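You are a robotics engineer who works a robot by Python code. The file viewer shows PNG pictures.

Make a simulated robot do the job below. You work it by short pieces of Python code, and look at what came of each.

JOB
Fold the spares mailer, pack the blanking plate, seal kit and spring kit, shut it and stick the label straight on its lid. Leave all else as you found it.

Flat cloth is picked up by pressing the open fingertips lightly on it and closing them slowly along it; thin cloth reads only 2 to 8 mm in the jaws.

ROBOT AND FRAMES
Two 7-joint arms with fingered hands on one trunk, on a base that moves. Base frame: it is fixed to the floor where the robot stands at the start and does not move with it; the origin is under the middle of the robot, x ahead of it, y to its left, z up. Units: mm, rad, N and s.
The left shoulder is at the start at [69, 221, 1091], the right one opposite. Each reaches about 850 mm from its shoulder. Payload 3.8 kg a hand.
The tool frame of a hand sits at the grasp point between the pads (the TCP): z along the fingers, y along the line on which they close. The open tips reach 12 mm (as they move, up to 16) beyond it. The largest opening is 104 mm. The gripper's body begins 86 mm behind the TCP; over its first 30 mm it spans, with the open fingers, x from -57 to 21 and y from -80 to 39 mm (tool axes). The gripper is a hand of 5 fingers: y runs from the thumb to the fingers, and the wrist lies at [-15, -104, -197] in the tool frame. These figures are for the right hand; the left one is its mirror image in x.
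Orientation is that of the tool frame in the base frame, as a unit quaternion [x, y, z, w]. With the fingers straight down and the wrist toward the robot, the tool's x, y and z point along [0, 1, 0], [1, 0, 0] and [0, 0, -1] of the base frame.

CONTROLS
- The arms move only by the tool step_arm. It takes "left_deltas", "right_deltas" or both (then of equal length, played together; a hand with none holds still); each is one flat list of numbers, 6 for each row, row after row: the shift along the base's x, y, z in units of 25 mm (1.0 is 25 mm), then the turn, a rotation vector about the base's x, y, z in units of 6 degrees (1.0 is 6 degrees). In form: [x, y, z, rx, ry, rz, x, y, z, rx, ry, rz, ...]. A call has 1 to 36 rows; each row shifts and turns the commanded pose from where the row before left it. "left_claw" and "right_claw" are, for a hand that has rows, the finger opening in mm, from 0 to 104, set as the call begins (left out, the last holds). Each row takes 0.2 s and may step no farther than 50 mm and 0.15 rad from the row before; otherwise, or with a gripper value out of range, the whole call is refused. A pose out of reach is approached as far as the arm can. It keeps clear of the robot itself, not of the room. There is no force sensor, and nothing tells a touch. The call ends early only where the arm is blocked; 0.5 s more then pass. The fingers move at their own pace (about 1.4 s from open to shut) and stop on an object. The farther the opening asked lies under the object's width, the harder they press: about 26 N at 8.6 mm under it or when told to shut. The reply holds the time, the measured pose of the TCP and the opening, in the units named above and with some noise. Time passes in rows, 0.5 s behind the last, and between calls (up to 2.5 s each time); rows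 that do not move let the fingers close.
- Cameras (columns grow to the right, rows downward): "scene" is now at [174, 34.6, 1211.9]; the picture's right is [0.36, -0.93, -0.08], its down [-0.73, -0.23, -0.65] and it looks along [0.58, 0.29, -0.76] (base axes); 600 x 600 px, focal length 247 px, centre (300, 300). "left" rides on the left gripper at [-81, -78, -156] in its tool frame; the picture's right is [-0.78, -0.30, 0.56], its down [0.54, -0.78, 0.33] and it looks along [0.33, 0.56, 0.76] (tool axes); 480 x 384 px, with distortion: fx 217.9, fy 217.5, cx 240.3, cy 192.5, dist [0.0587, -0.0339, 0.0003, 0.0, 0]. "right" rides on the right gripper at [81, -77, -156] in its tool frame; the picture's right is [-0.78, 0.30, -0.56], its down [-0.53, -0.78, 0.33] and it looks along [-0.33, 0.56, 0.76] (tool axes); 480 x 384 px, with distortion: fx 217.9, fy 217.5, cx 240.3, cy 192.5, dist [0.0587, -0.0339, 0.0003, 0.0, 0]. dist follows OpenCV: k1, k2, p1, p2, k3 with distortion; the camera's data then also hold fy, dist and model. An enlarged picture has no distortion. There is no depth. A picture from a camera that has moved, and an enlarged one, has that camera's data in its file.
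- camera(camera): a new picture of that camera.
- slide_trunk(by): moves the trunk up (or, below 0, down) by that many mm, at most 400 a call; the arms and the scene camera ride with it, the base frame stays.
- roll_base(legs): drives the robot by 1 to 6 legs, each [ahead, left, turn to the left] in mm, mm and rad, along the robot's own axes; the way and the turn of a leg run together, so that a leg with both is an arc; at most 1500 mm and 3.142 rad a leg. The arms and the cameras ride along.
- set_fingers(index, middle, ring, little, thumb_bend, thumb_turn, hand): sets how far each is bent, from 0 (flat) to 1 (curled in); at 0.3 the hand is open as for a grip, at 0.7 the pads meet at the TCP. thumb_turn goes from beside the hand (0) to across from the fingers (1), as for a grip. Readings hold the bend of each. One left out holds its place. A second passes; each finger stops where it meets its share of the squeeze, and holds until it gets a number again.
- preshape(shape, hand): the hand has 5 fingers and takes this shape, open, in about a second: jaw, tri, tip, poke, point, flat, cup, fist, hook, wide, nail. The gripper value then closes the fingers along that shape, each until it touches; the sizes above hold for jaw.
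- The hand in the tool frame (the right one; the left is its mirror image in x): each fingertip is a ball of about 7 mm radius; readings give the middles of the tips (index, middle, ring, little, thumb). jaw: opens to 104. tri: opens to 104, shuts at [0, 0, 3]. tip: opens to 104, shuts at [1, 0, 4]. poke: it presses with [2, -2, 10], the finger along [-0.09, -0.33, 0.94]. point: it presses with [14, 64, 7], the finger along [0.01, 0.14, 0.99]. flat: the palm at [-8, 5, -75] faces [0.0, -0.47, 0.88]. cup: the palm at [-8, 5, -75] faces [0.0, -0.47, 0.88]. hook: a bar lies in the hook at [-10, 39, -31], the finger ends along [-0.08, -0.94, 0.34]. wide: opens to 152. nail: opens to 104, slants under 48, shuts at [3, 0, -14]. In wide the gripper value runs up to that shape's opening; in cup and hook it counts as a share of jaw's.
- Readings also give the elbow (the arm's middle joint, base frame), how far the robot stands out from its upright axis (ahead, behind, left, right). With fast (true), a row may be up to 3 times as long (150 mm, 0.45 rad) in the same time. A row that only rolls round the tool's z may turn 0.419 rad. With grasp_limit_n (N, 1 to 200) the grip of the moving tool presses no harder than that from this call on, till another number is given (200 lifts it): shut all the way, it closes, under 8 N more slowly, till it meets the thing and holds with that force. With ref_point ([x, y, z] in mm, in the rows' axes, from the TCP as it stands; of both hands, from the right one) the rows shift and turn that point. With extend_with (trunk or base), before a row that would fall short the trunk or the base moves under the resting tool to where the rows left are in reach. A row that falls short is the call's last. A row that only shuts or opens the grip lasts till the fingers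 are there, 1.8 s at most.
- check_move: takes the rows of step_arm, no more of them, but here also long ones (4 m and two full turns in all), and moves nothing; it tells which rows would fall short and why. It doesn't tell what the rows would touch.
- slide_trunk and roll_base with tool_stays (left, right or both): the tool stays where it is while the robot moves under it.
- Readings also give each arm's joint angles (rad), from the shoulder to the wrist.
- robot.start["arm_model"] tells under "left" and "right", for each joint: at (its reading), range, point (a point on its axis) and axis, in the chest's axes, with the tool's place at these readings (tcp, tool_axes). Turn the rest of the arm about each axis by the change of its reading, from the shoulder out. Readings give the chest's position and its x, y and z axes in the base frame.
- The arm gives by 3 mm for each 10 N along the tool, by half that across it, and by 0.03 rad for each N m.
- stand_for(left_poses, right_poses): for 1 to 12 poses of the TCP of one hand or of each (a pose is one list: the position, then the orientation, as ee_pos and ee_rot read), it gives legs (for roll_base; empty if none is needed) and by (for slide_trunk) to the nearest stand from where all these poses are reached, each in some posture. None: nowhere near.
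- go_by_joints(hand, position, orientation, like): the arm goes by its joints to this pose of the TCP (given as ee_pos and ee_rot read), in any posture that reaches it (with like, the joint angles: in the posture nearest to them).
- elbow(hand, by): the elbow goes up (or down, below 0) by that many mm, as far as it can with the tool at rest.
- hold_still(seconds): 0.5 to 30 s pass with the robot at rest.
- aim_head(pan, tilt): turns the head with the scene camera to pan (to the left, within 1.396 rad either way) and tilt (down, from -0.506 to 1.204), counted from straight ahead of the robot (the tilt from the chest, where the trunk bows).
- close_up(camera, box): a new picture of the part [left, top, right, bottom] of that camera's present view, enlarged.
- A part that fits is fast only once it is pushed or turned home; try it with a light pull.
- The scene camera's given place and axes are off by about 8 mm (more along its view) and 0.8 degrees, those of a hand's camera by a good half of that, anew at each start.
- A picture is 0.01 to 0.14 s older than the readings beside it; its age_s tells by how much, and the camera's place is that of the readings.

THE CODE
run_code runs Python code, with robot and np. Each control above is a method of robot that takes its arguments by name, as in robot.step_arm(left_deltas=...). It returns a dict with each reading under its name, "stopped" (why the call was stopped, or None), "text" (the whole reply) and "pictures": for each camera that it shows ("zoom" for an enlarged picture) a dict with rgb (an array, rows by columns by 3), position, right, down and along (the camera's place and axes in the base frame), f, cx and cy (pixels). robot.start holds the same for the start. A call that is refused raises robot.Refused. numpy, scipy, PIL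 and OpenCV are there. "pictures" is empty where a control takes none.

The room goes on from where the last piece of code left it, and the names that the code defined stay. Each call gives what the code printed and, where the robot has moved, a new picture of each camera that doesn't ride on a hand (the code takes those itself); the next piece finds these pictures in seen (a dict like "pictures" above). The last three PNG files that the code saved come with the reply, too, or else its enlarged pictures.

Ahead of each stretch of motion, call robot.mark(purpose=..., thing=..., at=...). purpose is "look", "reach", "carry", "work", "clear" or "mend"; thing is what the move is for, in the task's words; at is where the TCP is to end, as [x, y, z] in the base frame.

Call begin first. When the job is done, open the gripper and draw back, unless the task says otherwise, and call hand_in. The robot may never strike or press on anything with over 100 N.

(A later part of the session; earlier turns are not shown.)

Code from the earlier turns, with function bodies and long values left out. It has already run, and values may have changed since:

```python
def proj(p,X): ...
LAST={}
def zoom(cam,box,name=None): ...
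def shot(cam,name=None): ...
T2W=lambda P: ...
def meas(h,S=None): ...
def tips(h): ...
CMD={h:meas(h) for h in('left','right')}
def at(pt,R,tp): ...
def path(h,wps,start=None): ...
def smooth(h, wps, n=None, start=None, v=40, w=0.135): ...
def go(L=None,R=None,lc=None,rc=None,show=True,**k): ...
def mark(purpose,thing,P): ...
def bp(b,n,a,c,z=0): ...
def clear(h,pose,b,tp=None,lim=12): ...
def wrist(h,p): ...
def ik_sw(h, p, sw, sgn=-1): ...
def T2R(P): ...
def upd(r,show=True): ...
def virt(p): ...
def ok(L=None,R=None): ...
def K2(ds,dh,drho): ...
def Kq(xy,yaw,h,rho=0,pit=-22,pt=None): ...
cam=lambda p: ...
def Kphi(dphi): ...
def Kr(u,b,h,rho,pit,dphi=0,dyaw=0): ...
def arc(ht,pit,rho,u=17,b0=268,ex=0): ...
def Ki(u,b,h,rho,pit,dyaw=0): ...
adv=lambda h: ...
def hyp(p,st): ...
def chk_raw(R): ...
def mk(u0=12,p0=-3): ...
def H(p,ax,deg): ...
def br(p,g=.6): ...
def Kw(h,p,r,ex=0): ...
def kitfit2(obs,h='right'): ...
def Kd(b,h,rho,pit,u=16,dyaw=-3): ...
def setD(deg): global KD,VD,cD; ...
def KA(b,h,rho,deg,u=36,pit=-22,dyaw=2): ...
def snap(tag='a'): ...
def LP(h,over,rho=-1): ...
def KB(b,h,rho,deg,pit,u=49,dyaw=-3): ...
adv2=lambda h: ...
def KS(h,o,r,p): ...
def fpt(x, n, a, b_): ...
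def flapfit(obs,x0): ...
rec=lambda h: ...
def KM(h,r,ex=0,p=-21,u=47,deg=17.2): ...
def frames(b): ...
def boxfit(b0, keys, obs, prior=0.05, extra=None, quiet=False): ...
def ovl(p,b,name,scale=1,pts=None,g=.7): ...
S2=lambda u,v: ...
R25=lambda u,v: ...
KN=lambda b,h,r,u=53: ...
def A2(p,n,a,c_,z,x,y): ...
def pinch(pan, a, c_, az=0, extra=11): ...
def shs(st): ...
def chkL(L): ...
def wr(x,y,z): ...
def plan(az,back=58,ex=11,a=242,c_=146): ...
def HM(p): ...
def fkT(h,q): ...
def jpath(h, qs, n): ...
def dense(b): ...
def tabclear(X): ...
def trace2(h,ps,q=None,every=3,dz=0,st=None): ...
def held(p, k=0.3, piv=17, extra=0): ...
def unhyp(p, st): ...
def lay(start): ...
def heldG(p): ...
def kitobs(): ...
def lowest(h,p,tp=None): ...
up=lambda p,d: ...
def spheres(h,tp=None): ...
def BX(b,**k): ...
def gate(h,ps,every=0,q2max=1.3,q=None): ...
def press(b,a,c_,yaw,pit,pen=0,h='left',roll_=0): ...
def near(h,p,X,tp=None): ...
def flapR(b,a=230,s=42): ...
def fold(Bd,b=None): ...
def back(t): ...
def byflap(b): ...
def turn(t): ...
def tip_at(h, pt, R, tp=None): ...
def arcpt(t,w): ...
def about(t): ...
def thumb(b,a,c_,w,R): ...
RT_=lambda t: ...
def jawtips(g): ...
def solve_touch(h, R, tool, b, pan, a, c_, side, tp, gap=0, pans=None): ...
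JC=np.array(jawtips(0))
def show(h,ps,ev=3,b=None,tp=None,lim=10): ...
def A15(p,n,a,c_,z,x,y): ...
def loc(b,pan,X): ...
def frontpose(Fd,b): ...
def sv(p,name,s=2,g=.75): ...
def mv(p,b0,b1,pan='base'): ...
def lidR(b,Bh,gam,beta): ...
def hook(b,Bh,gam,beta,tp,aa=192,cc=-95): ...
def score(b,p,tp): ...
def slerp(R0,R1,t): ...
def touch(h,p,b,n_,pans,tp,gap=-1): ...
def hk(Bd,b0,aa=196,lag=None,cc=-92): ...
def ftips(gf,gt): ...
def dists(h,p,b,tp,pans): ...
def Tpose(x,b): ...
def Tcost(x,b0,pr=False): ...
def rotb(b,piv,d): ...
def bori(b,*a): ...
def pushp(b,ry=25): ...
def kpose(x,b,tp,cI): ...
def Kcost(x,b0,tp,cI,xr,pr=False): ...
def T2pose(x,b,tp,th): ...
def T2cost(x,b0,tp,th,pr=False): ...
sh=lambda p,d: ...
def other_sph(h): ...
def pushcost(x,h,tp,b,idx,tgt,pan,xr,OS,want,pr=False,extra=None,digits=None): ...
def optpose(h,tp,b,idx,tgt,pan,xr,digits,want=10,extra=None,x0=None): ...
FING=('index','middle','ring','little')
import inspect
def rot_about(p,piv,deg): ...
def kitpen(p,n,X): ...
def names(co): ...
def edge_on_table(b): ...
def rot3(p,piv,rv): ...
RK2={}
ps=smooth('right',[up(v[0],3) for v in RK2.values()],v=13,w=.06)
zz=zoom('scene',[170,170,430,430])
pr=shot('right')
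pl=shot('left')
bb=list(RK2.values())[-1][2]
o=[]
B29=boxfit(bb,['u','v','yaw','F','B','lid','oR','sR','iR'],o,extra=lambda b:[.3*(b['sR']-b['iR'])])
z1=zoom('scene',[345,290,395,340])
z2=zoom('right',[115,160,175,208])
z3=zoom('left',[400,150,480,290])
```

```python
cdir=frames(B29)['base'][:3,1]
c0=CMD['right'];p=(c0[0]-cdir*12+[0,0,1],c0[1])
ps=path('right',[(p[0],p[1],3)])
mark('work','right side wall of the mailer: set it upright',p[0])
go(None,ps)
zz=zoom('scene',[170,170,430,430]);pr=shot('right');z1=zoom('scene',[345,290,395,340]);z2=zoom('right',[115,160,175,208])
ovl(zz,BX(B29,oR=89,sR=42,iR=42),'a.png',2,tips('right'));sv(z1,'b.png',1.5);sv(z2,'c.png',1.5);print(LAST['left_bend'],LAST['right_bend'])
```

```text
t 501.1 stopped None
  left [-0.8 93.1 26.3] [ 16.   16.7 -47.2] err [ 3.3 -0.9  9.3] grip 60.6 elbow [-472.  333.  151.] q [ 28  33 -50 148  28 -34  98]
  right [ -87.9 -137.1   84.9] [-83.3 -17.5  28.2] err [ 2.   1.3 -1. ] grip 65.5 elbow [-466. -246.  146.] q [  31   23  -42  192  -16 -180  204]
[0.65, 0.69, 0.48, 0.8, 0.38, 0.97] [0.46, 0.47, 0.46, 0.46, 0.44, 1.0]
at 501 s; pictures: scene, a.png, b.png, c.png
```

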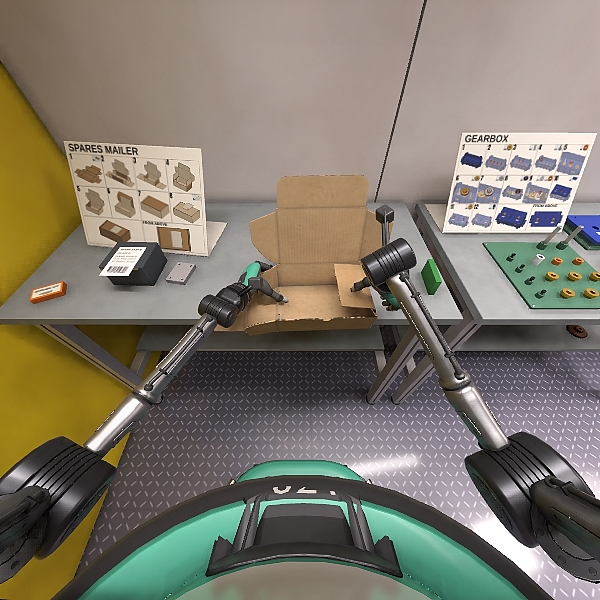

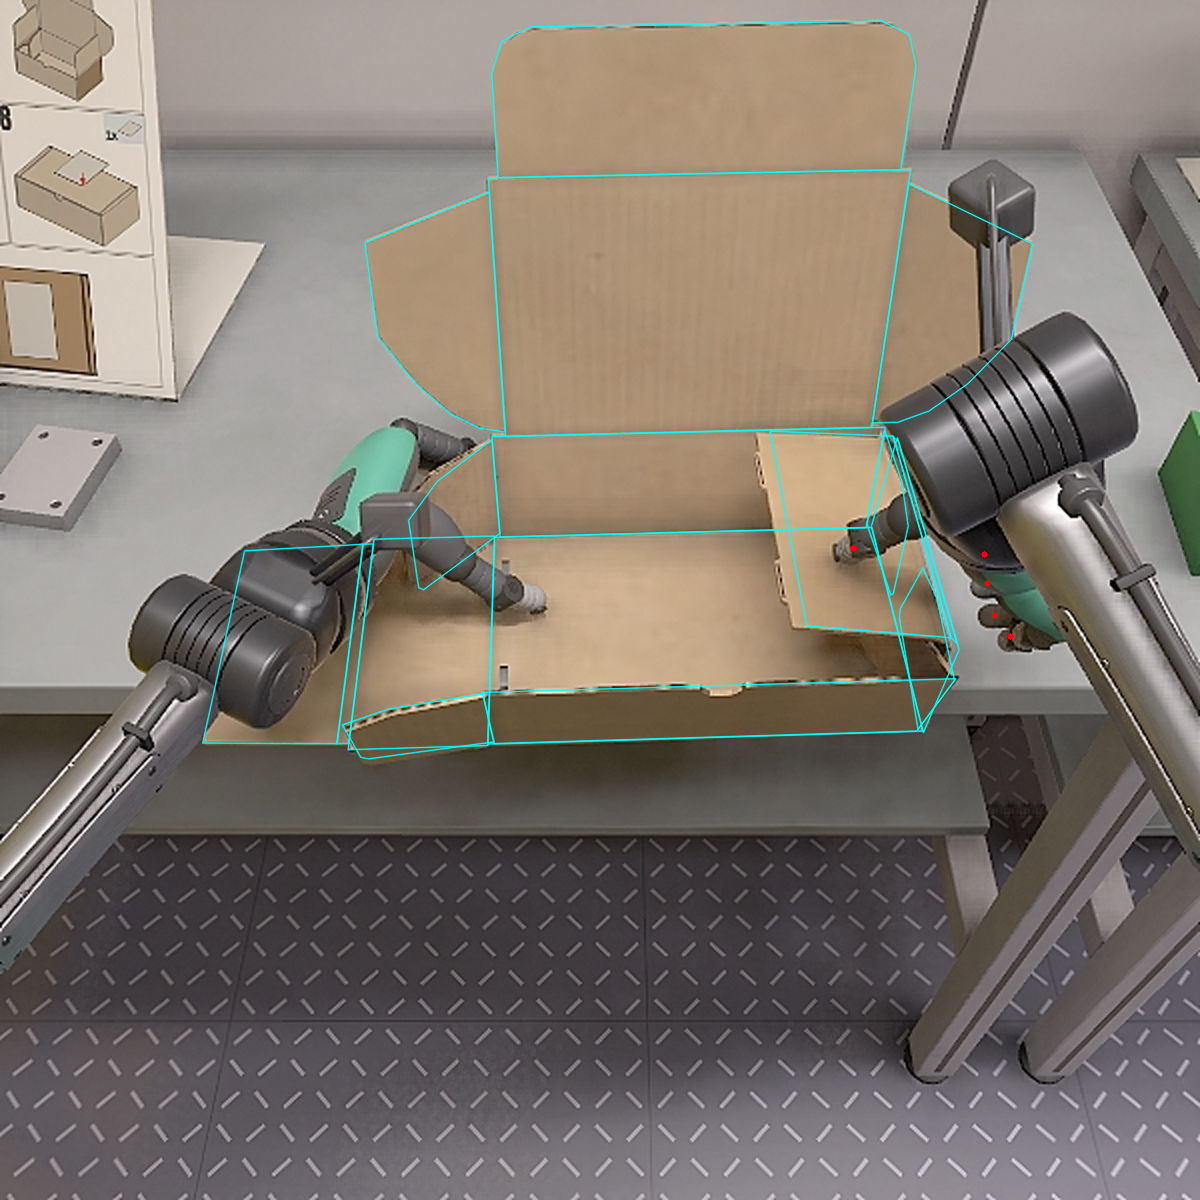

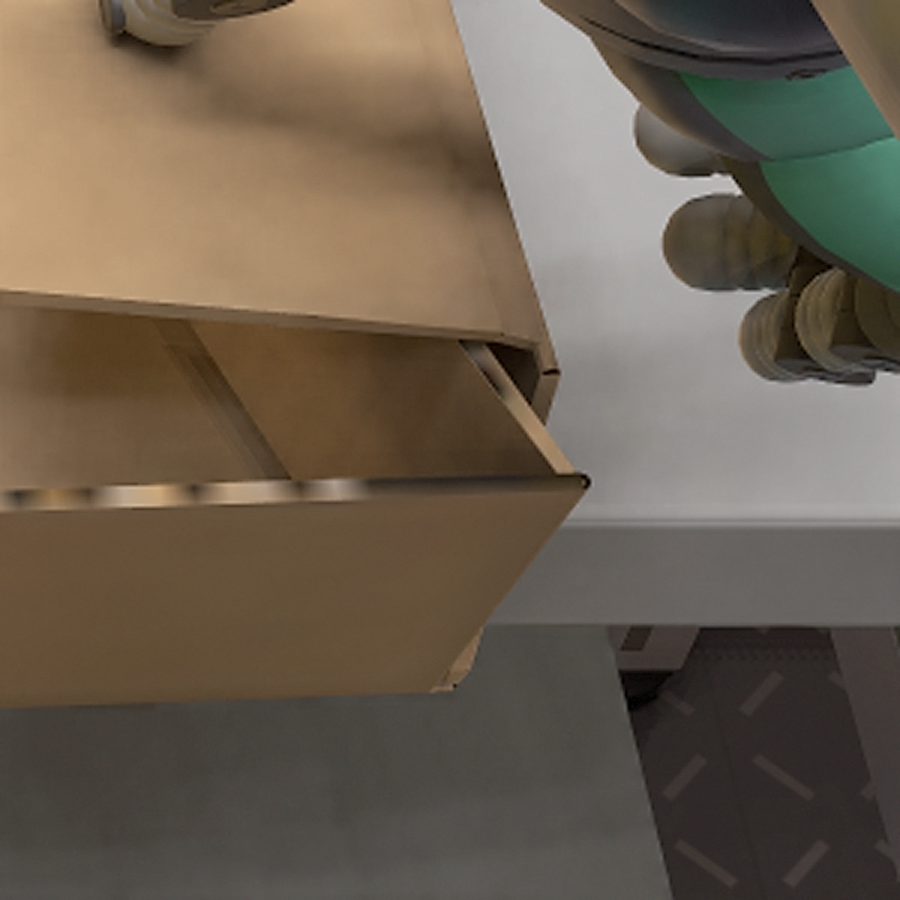

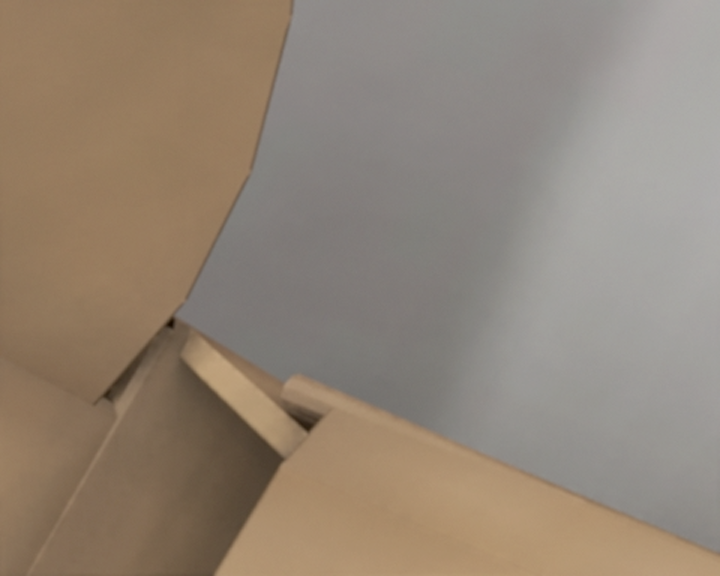

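```python
tp=np.array(LAST['right_fingertips']);print(tp.round(1),loc(B29,'base',tips('right')).round(1))
bA=BX(B29,oR=90,sR=60,iR=60,F=86,B=86,eFR=95,eBR=95)
RA=bori(B29,-87,-12,26)
pA=at(bp(bA,'base',-22,-72,64),RA,tp[4])
print(clear('right',pA,bA,tp,14),loc(bA,'base',tp@RA.T+pA[0]).round(),loc(bA,'iR',bp(bA,'base',-22,-72,64)).round(1))
ps=path('right',[(pA[0],RA,6)]);gate('right',ps,0);ok(None,ps)
mark('work','right inner wall of the mailer: roll it over the ears',pA[0])
go(None,ps)
zz=zoom('scene',[170,170,430,430]);pr=shot('right');pl=shot('left');z1=zoom('scene',[345,290,395,340])
ovl(zz,bA,'a.png',2,tips('right'));sv(z1,'b.png',1.5);ovl(pr,bA,'c.png',2);print(LAST['left_bend'],LAST['right_bend'],loc(B29,'base',tips('right')).round(1))
```

```text
[[  5.3  37.8   4.7]
 [-10.6  37.9   3.4]
 [-28.8  38.9  -0.6]
 [-41.9  39.5 -12.1]
 [ -1.4 -43.3   2.9]] [[ -10.9 -150.7   70.6]
 [ -25.6 -150.1   64.5]
 [ -43.5 -151.    59.4]
 [ -60.3 -154.1   63. ]
 [ -23.9  -73.7   93.5]]
{'iR': ('thumbtip', -0.8)} [[ -11. -151.   48.]
 [ -26. -151.   43.]
 [ -44. -152.   38.]
 [ -61. -154.   43.]
 [ -22.  -72.   64.]] [[ -22.  -244.2   -7.9]]
right end q [  33.   22.  -50.  183.  -24. -179.  207.] bad []
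check 6 rows: every row is in reach
right fingertips at the last pose, as now bent (base frame): [[649.0, -224.0, 897.0], [635.0, -229.0, 890.0], [619.0, -236.0, 886.0], [603.0, -245.0, 890.0], [612.0, -153.0, 910.0]]
t 502.9 stopped None
  left [-1.9 93.2 26.3] [ 16.3  17.  -47. ] err [ 2.2 -0.8  9.3] grip 60.4 elbow [-472.  331.  150.] q [ 28  32 -50 147  27 -33  98]
  right [ -91.2 -136.    78.7] [-84.3 -14.1  27.6] err [-4.2  0.2 19.2] grip 63.3 elbow [-462. -239.  146.] q [  32   22  -46  188  -22 -181  205]
[0.63, 0.69, 0.48, 0.8, 0.38, 0.98] [0.46, 0.47, 0.46, 0.46, 0.47, 0.99] [[ -14.8 -150.3   66.5]
 [ -29.5 -149.8   60.4]
 [ -47.5 -150.7   55.4]
 [ -64.3 -153.4   59.3]
 [ -24.8  -73.5   86.6]]
at 503 s; pictures: scene, a.png, b.png, c.png
```

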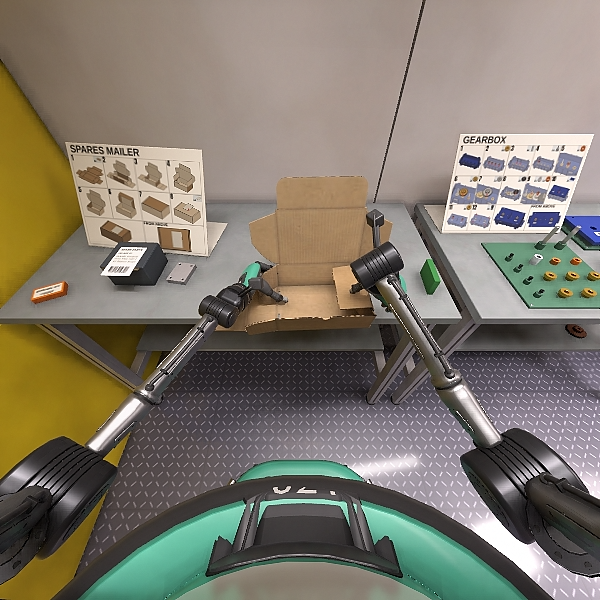

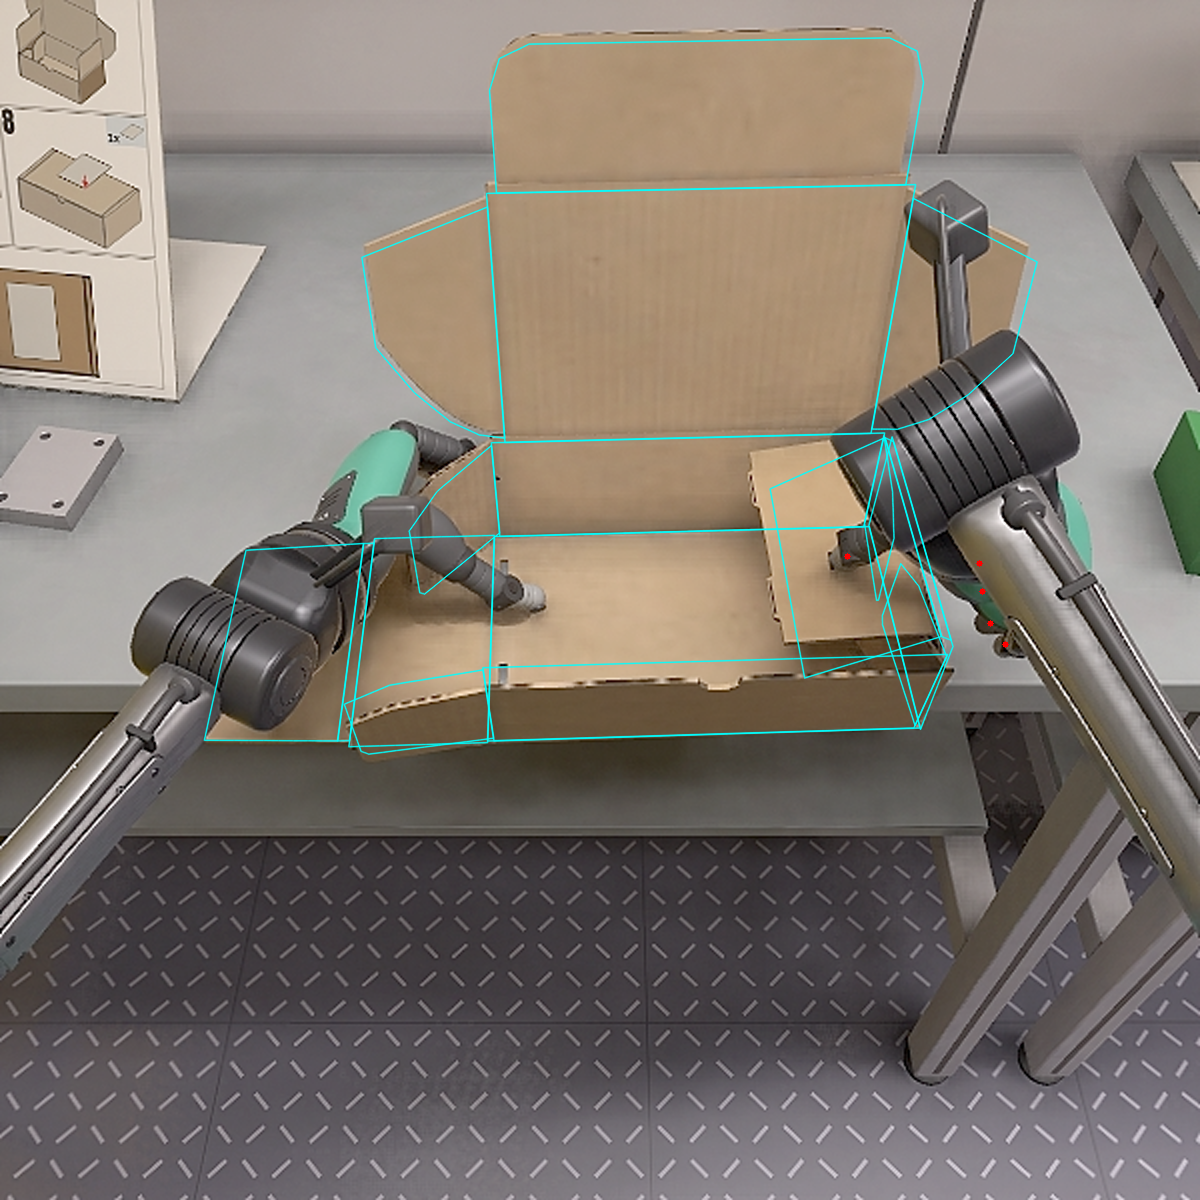

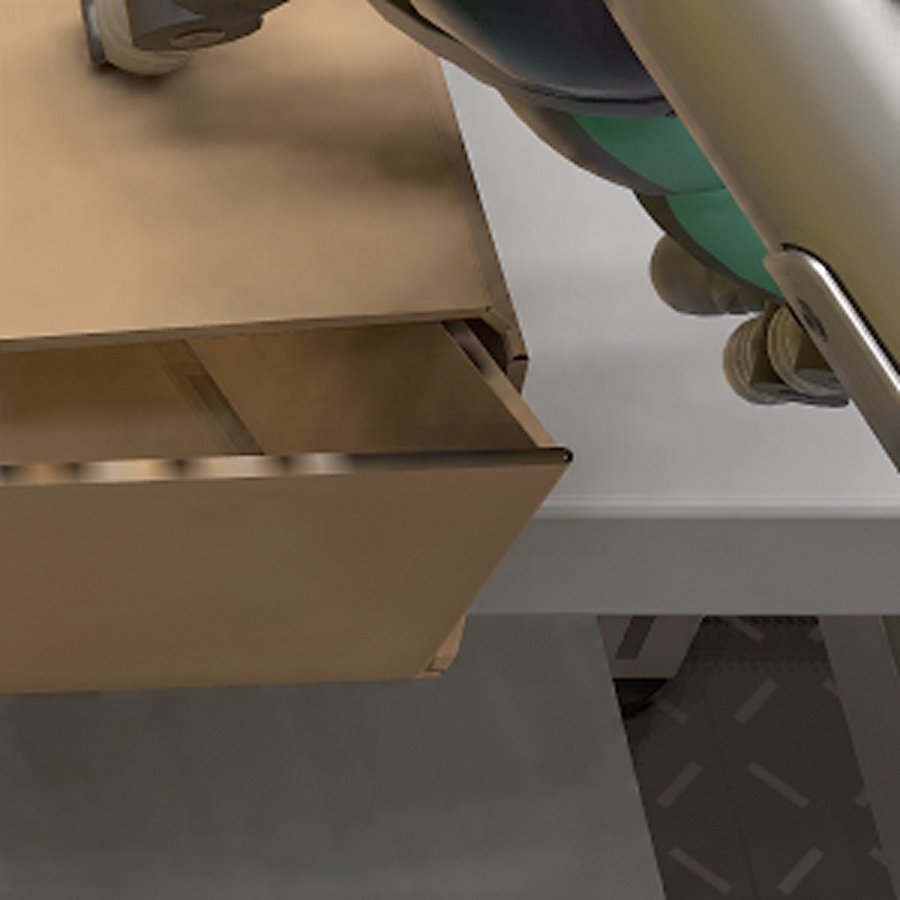

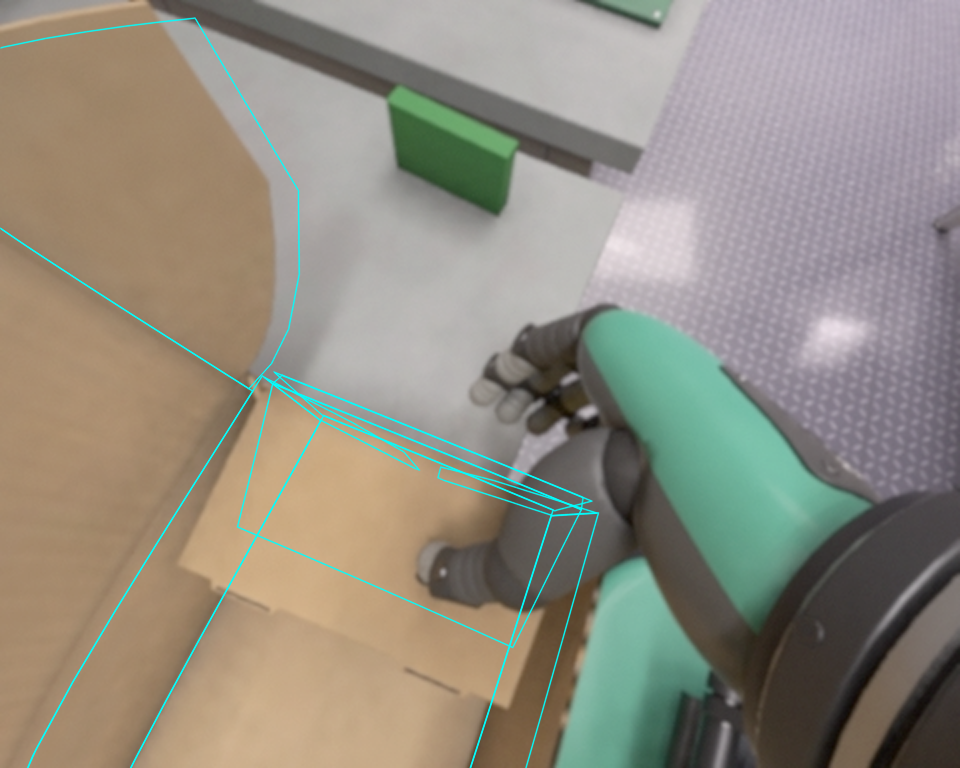

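```python
print(np.array(LAST['left_fingertips']).round(1),LAST['left_bend'])
zz=zoom('scene',[170,170,430,430]);z1=zoom('scene',[345,290,395,340]);pl=shot('left')
ovl(zz,BX(B29,F=79,oR=96,sR=42,iR=47),'a.png',2);sv(z1,'b.png',1.5)
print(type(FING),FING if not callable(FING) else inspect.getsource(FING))
print(JC)
```

```text
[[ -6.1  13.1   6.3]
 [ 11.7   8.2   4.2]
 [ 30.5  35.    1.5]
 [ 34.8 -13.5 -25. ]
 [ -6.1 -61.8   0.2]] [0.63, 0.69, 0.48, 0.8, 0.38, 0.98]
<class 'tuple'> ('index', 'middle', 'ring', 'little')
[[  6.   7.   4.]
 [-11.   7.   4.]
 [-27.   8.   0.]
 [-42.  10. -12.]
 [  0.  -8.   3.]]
at 503 s; pictures: a.png, b.png
```

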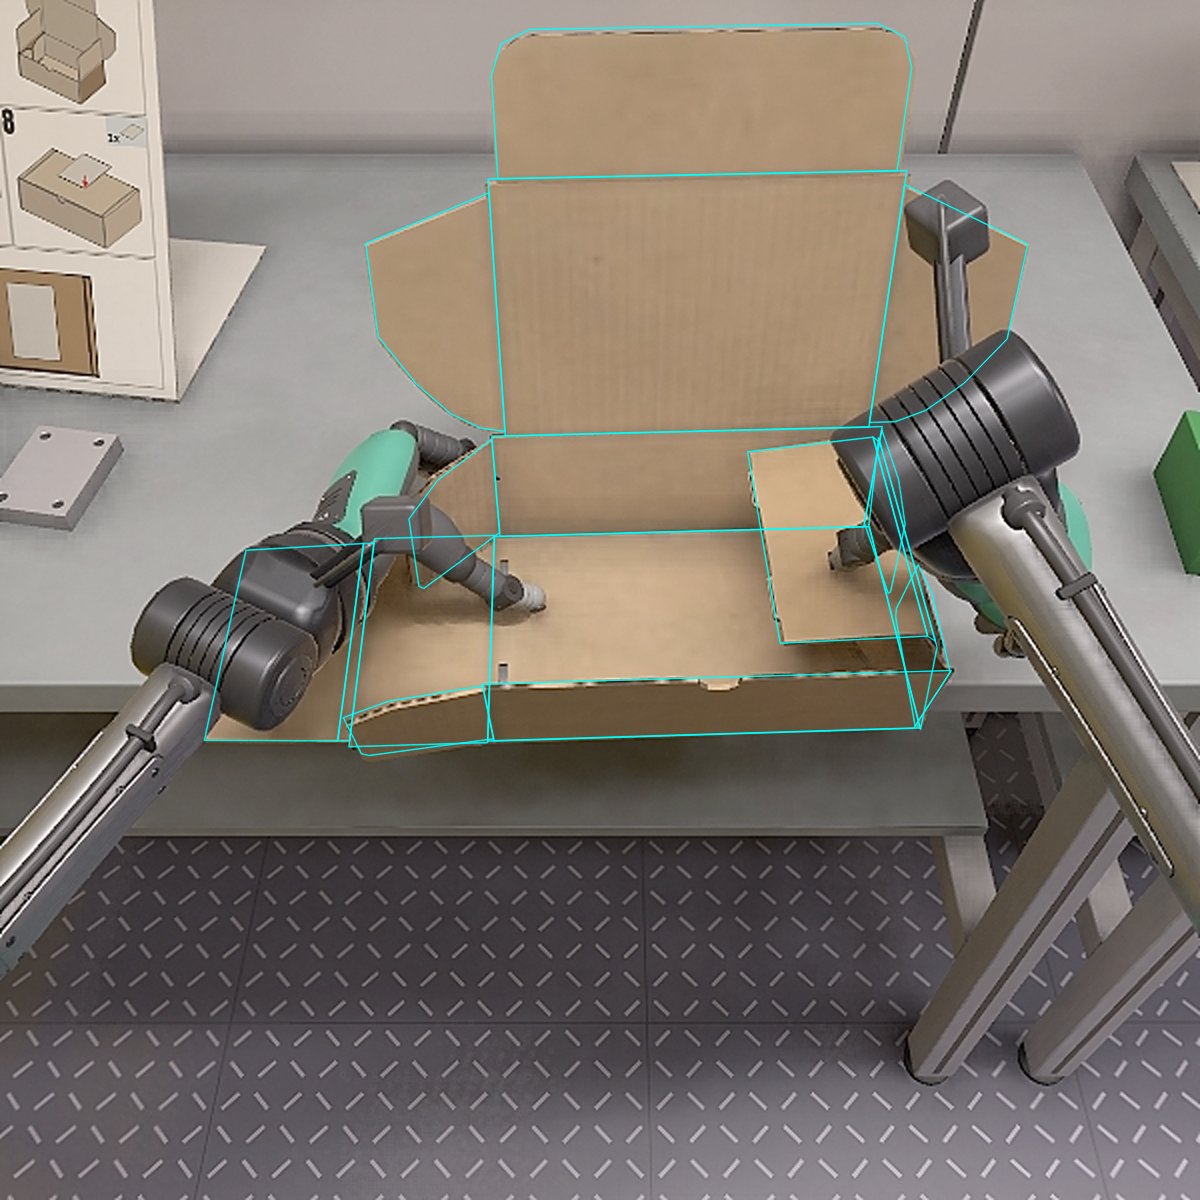

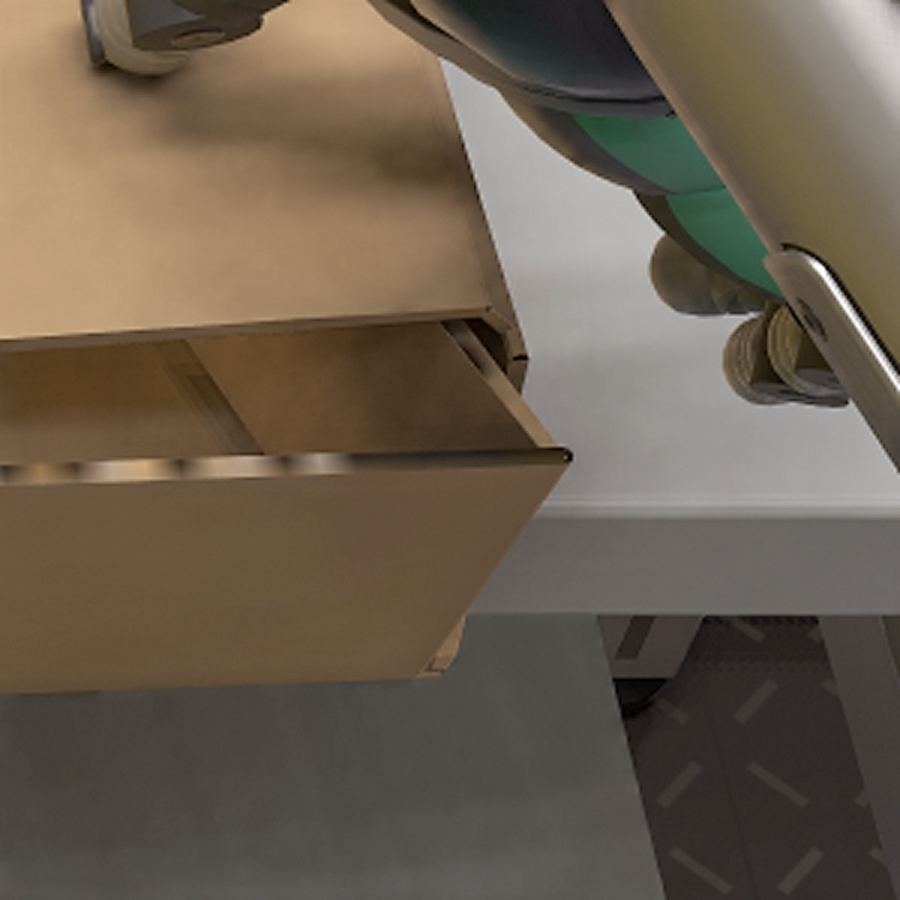

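```python
tp=np.array(LAST['right_fingertips']);tq=tp.copy();tq[4]=[-.7,-42,3];tc=tq.copy();tc[3]=[-40.5,3,-16]
bS=BX(B29,F=76,oR=94,sR=40,iR=40,eFR=105,eBR=105,B=85);bE=BX(bS,F=89,oR=91,sR=43,iR=43,eFR=93,eBR=93)
for yaw,pit,rol in [(-100,-25,40),(-105,-25,40),(-100,-30,35),(-110,-30,35),(-95,-30,45),(-90,-25,40),(-85,-25,40),(-85,-30,35),(-80,-25,40)]:
    R=bori(B29,yaw,pit,rol);d=loc(B29,'base',tc@R.T)-loc(B29,'base',(tc@R.T)[4]);p=at(bp(bS,'base',-58,-66,91),R,tc[4])
    q_,c_1,el=ik_sw('right',p,25,-1)
    print((yaw,pit,rol),'little',d[3].round(),'ring',d[2].round(),clear('right',p,bS,tc,8),np.round(q_*100),round(c_1,4),T2R(wrist('right',p)).round())
```

```text
(-100, -25, 40) little [-48. -28. -29.] ring [-35. -62. -48.] {'F': ('ringtip', 5.2), 'eFR': ('ringtip', 5.2), 'iR': ('thumbtip', -2.3)} [  14.   26.  -52.  207.  -30. -177.  253.] 0.0 [ 324. -103. 1099.]
(-105, -25, 40) little [-51. -24. -29.] ring [-40. -58. -48.] {'F': ('ringtip', 5.9), 'eFR': ('ringtip', 5.9), 'iR': ('thumbtip', -2.3)} [  16.   24.  -55.  204.  -34. -183.  261.] 0.0 [ 326.  -91. 1099.]
(-100, -30, 35) little [-49. -27. -29.] ring [-36. -58. -52.] {'F': ('ringtip', 3.1), 'eFR': ('ringtip', 3.1), 'oR': ('middletip', 5.5), 'iR': ('thumbtip', -2.3)} [  15.   28.  -46.  207.  -14. -177.  250.] 0.0 [ 334. -124. 1108.]
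(-110, -30, 35) little [-53. -18. -29.] ring [-45. -51. -52.] {'F': ('middletip', 1.5), 'eFR': ('middletip', 1.5), 'oR': ('middletip', 6.2), 'iR': ('thumbtip', -2.3)} [  18.   25.  -52.  204.  -21. -187.  267.] 0.0 [ 335. -102. 1108.]
(-95, -30, 45) little [-44. -28. -35.] ring [-28. -59. -55.] {'F': ('ringtip', 1.2), 'eFR': ('ringtip', 1.2), 'oR': ('ringtip', 3.8), 'iR': ('thumbtip', -2.3)} [   6.   31.  -48.  211.  -26. -161.  256.] 0.0 [ 311. -122. 1087.]
(-90, -25, 40) little [-43. -36. -29.] ring [-24. -67. -48.] {'F': ('littletip', 0.5), 'eFR': ('little', 4.8), 'iR': ('thumbtip', -2.3)} [  11.   30.  -46.  210.  -21. -166.  236.] 0.0 [ 323. -128. 1099.]
(-85, -25, 40) little [-39. -40. -29.] ring [-18. -69. -48.] {'F': ('littletip', -2.7), 'eFR': ('little', -0.1), 'iR': ('thumbtip', -2.3)} [   9.   31.  -42.  210.  -16. -160.  227.] 0.0 [ 325. -140. 1099.]
(-85, -30, 35) little [-40. -39. -29.] ring [-19. -65. -52.] {'F': ('littletip', -2.0), 'eFR': ('little', 0.6), 'oR': ('ringtip', 6.6), 'iR': ('thumbtip', -2.3)} [  13.   32.  -37.  208.    1. -164.  222.] 0.0 [ 340. -157. 1108.]
(-80, -25, 40) little [-36. -43. -29.] ring [-12. -70. -48.] {'F': ('littletip', -6.2), 'eFR': ('little', -4.2), 'iR': ('thumbtip', -2.3)} [   8.   33.  -39.  210.  -10. -155.  218.] 0.0 [ 327. -152. 1099.]
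at 503 s; pictures: none, as the robot has not moved
```

```python
RS=bori(B29,-100,-25,40)
pS=at(bp(bS,'base',-58,-68,94),RS,tq[4])
m0=meas('right');c0=CMD['right']
pU=at(bp(bS,'base',-24,-71,95),c0[1],tq[4])
pM=at(bp(bS,'base',-46,-72,95),slerp(c0[1],RS,.4),tq[4])
ps=path('right',[(pU[0],pU[1],2)])+smooth('right',[pM,pS],start=pU,v=14,w=.07)
for p in ps: print(loc(bS,'base',tq@p[1].T+p[0]).round().astype(int).tolist(),clear('right',up(p,-2),bS,tq,8))
print(clear('right',up(pS,-2),bS,tc,12))
gate('right',ps,0);ls=[up(CMD['left'],-3)];ok(ls,ps)
RE_=bori(B29,-88,-25,40);pE=at(bp(bS,'base',-45,-67,91),RE_,tq[4])
for t in np.linspace(0,1,5):
    p=(pS[0]*(1-t)+pE[0]*t+[0,0,-2],slerp(RS,RE_,t));X=loc(bS,'base',tc@p[1].T+p[0]);Fv=max(76,90-np.degrees(np.arctan2(-76-8.7-X[3,0],X[3,2])))
    print(X[3].round(),round(Fv),clear('right',p,BX(bS,F=Fv,oR=92),tc,6))
```

```text
[[-12, -150, 64], [-27, -150, 58], [-45, -151, 54], [-62, -153, 58], [-23, -72, 79]] {'iR': ('thumb', -8.2)}
[[-14, -149, 79], [-29, -149, 74], [-47, -150, 69], [-63, -152, 74], [-24, -71, 95]] {'iR': ('thumbtip', 0.2)}
[[-26, -149, 77], [-41, -148, 71], [-59, -148, 66], [-76, -150, 70], [-33, -72, 95]] {'iR': ('thumbtip', 0.4)}
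[[-37, -149, 75], [-51, -147, 69], [-69, -146, 63], [-86, -148, 66], [-41, -72, 95]] {'iR': ('thumbtip', 0.4)}
[[-45, -149, 73], [-59, -146, 66], [-76, -144, 60], [-93, -145, 62], [-47, -72, 95]] {'iR': ('thumbtip', 0.3)}
[[-52, -148, 71], [-65, -144, 63], [-82, -142, 56], [-100, -142, 58], [-51, -72, 95]] {'iR': ('thumbtip', 0.2)}
[[-57, -146, 68], [-71, -142, 60], [-87, -138, 53], [-105, -137, 54], [-55, -71, 95]] {'iR': ('thumbtip', -0.1)}
[[-62, -144, 65], [-75, -139, 57], [-91, -134, 49], [-109, -133, 50], [-57, -70, 94]] {'iR': ('thumbtip', -0.5)}
[[-65, -141, 63], [-77, -135, 54], [-93, -130, 46], [-110, -127, 46], [-58, -68, 94]] {'F': ('ringtip', 6.9), 'eFR': ('ringtip', 6.9), 'iR': ('thumbtip', -1.1)}
{'F': ('littletip', 5.7), 'eFR': ('ringtip', 6.9), 'oR': ('middletip', 11.4), 'iR': ('thumbtip', -1.1)}
right end q [   9.   18.  -46.  207.  -38. -175.  243.] bad []
check 9 rows: every row is in reach
left fingertips at the last pose, as now bent (base frame): [[648.0, 51.0, 871.0], [639.0, 60.0, 859.0], [654.0, 90.0, 856.0], [600.0, 79.0, 855.0], [586.0, 12.0, 853.0]]
right fingertips at the last pose, as now bent (base frame): [[595.0, -235.0, 911.0], [581.0, -233.0, 901.0], [565.0, -233.0, 893.0], [547.0, -237.0, 893.0], [577.0, -163.0, 942.0]]
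[-106.  -96.   63.] 76 {'F': ('littletip', 5.7), 'iR': ('thumbtip', -3.2)}
[-102.  -98.   62.] 76 {'F': ('littletip', 1.2), 'iR': ('thumbtip', -4.0)}
[ -97. -100.   61.] 79 {'F': ('littletip', 0.0), 'eFR': ('little', 5.9), 'iR': ('thumbtip', -4.8)}
[ -92. -102.   61.] 84 {'F': ('littletip', 0.1), 'eFR': ('little', 4.6), 'iR': ('thumbtip', -5.6)}
[ -86. -105.   60.] 88 {'F': ('littletip', 0.2), 'eFR': ('little', 3.5), 'oR': ('little', 4.6), 'iR': ('thumbtip', -6.3)}
at 503 s; pictures: scene
```

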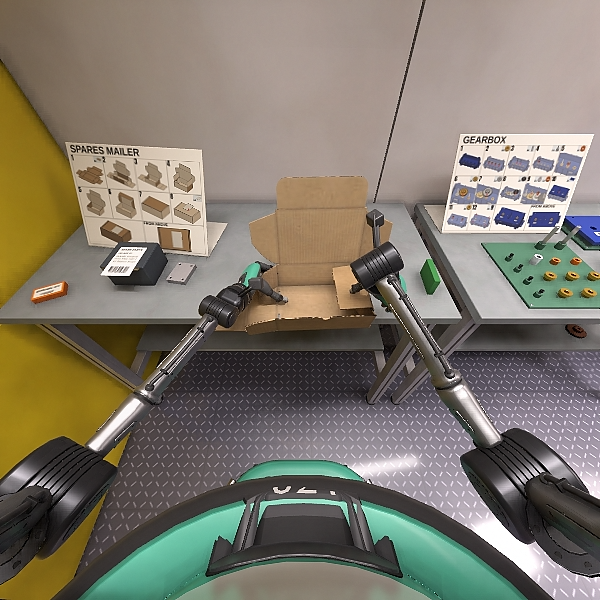

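```python
ps=[up(p,2) for p in ps]
mark('mend','front wall of the mailer: reach it with the little finger',ps[-1][0])
go(ls,ps,show=False)
print(loc(B29,'base',tips('right')).round(1))
X=loc(B29,'base',tips('right'))
if X[3,0]<-103:
    r=robot.set_fingers(hand='right',little=0.73);upd(r)
zz=zoom('scene',[170,170,430,430]);pr=shot('right');pl=shot('left');z1=zoom('scene',[335,280,405,350])
ovl(zz,bS,'a.png',2,tips('right'));sv(z1,'b.png',1.5);ovl(pr,bS,'c.png',2);print(LAST['left_bend'],LAST['right_bend'],loc(B29,'base',tips('right')).round(1),np.round(LAST['right_fingertips']))
```

```text
[[ -65.  -141.    60.6]
 [ -77.1 -134.8   52.2]
 [ -92.8 -129.    44. ]
 [-110.  -126.4   44.1]
 [ -56.4  -70.3   90.8]]
t 507.1 stopped None
  left [-0.  94.1 25. ] [ 15.9  16.5 -47.2] err [ 4.1  0.1 11. ] grip 59.5 elbow [-471.  334.  152.] q [ 29  33 -51 148  29 -33  98]
  right [-132.9 -128.8   77.7] [-99.1 -24.4  39.9] err [ 0.8  0.5 -4.4] grip 62.2 elbow [-527. -226.  127.] q [   9   17  -46  208  -41 -176  244]
[0.65, 0.69, 0.48, 0.81, 0.38, 0.97] [0.46, 0.47, 0.46, 0.63, 0.46, 1.0] [[ -65.1 -141.    60.5]
 [ -77.2 -134.8   52.1]
 [ -92.9 -129.    43.9]
 [-106.7 -102.8   50.8]
 [ -56.5  -70.2   90.7]] [[  5.  38.   5.]
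 [-11.  38.   3.]
 [-29.  39.  -1.]
 [-45.  15. -10.]
 [  0. -39.   3.]]
at 507 s; pictures: scene, a.png, b.png, c.png
```

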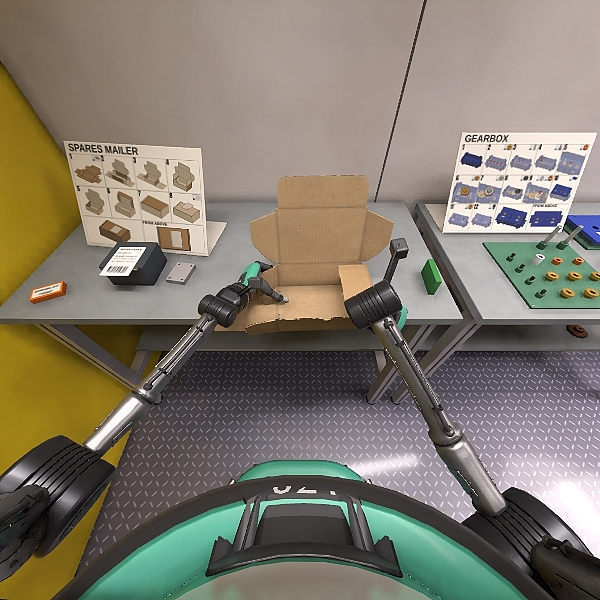

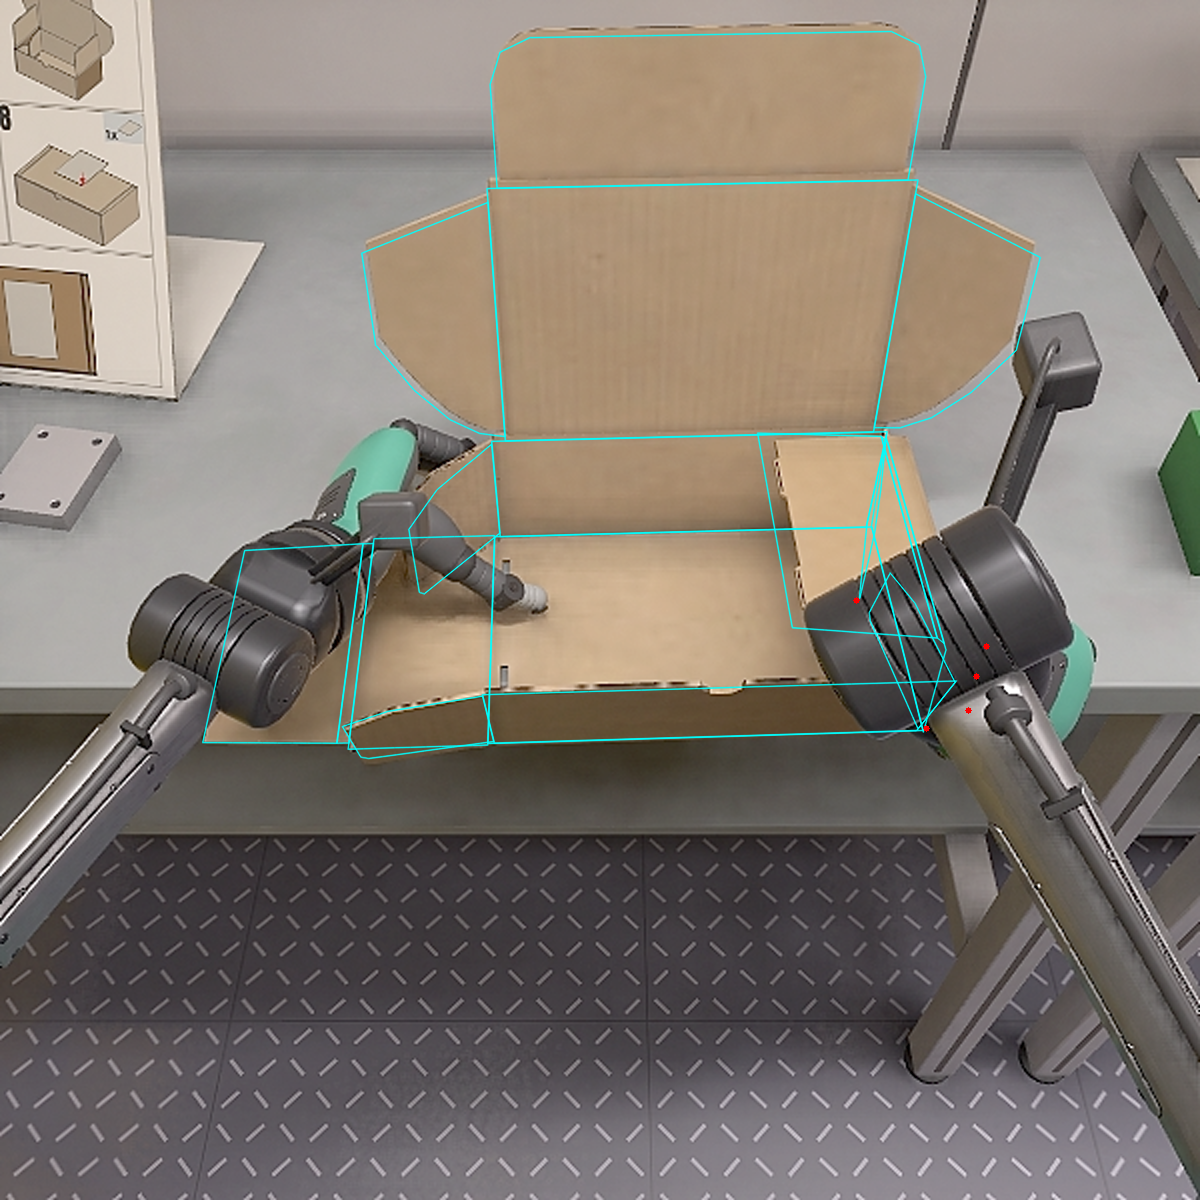

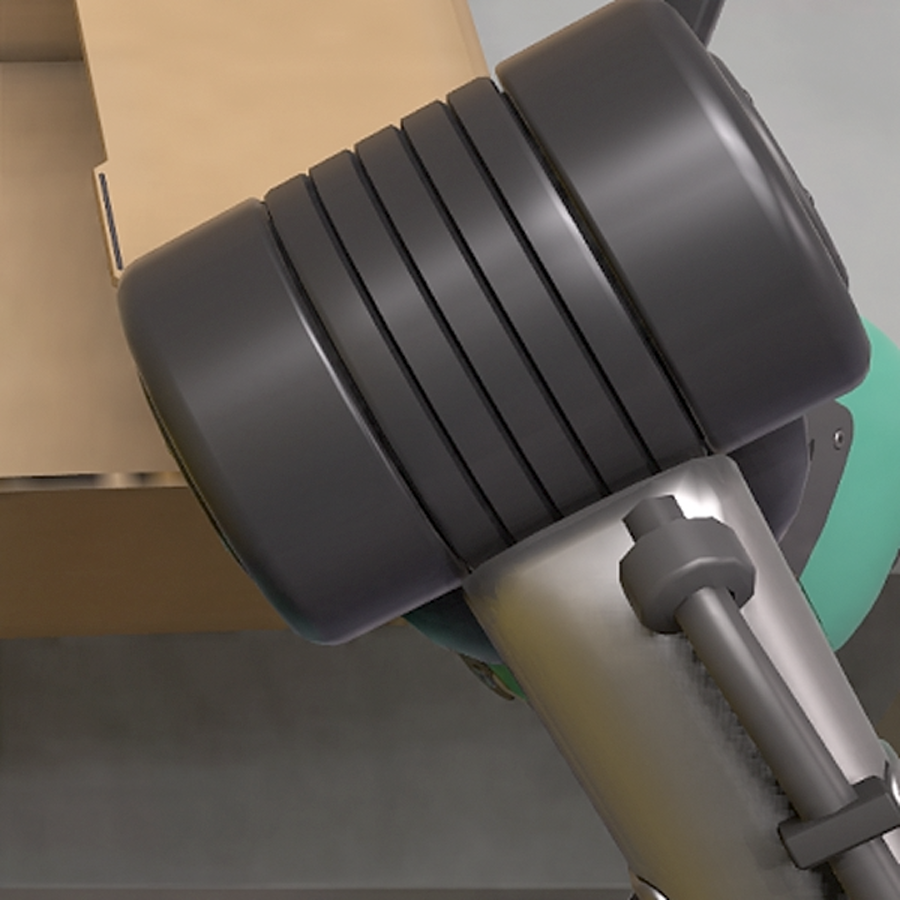

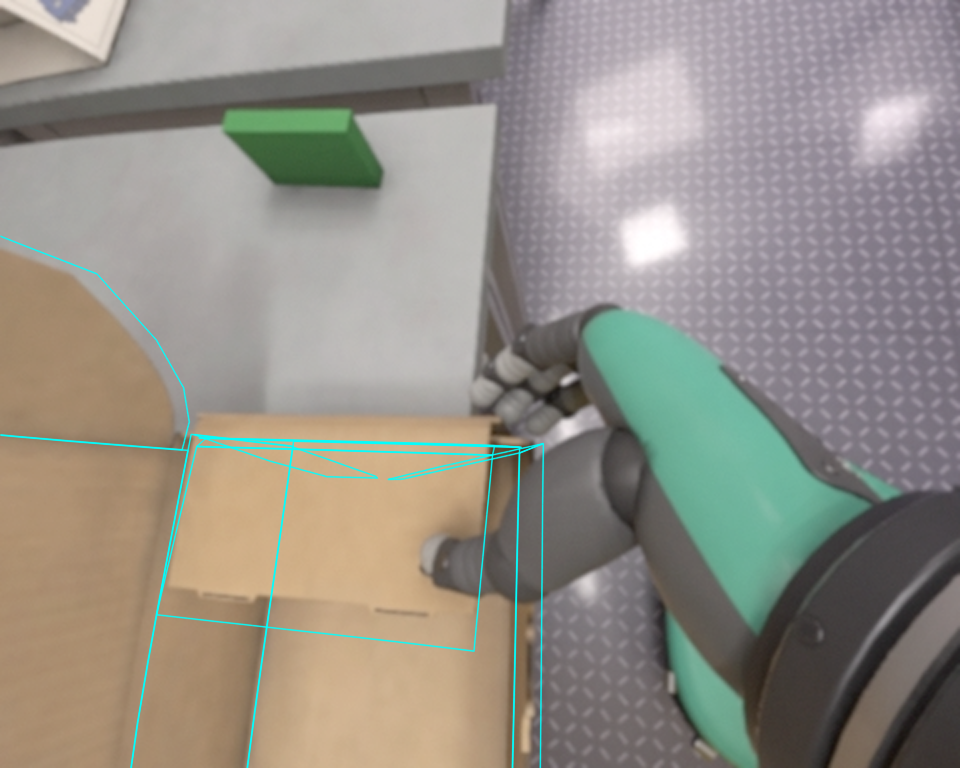

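```python
zz=zoom('scene',[170,170,430,430]);pr=shot('right');pl=shot('left')
z2=zoom('right',[220,185,300,249]);z3=zoom('left',[400,150,480,290]);sv(z2,'b.png',2,.6);sv(z3,'c.png',1.5,.55)
o=[]
A2(zz,'lid',299,107.5,0,488,180);A2(zz,'dL',268,173.5,0,366,244);A2(zz,'lid',299,-107.5,0,915,171)
A2(zz,'F',-151,0,0,724,686);A2(zz,'F',-151,115.5,0,484,691);A2(zz,'iR',70,-273,0,776,442);A2(zz,'iL',-70,273,0,205,742);A2(zz,'B',151,115.5,0,491,439);A2(zz,'sR',75,-196,0,908,438)
A2(pr,'iR',70,-273,0,168,586);A2(pr,'iR',-70,-273,0,475,612);A2(pr,'oR',77,-194.5,0,200,415);A2(pr,'oR',-77,-194.5,0,500,417)
B30=boxfit(bS,['u','v','yaw','F','B','lid','oR','sR','iR'],o,extra=lambda b:[.3*(b['sR']-b['iR'])])
ovl(pr,B30,'a.png',2);print(loc(B30,'iR',tips('right'))[4].round(1),loc(B30,'base',tips('right')).round(1))
```

```text
{'u': -70.4, 'v': -21.3, 'yaw': 2.3, 'F': 76.4, 'B': 83.7, 'lid': -6.8, 'oR': 86.1, 'sR': 46.3, 'iR': 45.4}
res [0.5 0.8 0.8 1.1 0.7 2.4 0.8 0.9 2.3 1.7 0.4 0.7 1.7]
[ -57.7 -251.8   -8.6] [[ -66.5 -140.    60.5]
 [ -78.6 -133.8   52.1]
 [ -94.3 -128.    43.9]
 [-108.1 -101.7   50.8]
 [ -57.7  -69.3   90.7]]
at 507 s; pictures: b.png, c.png, a.png
```

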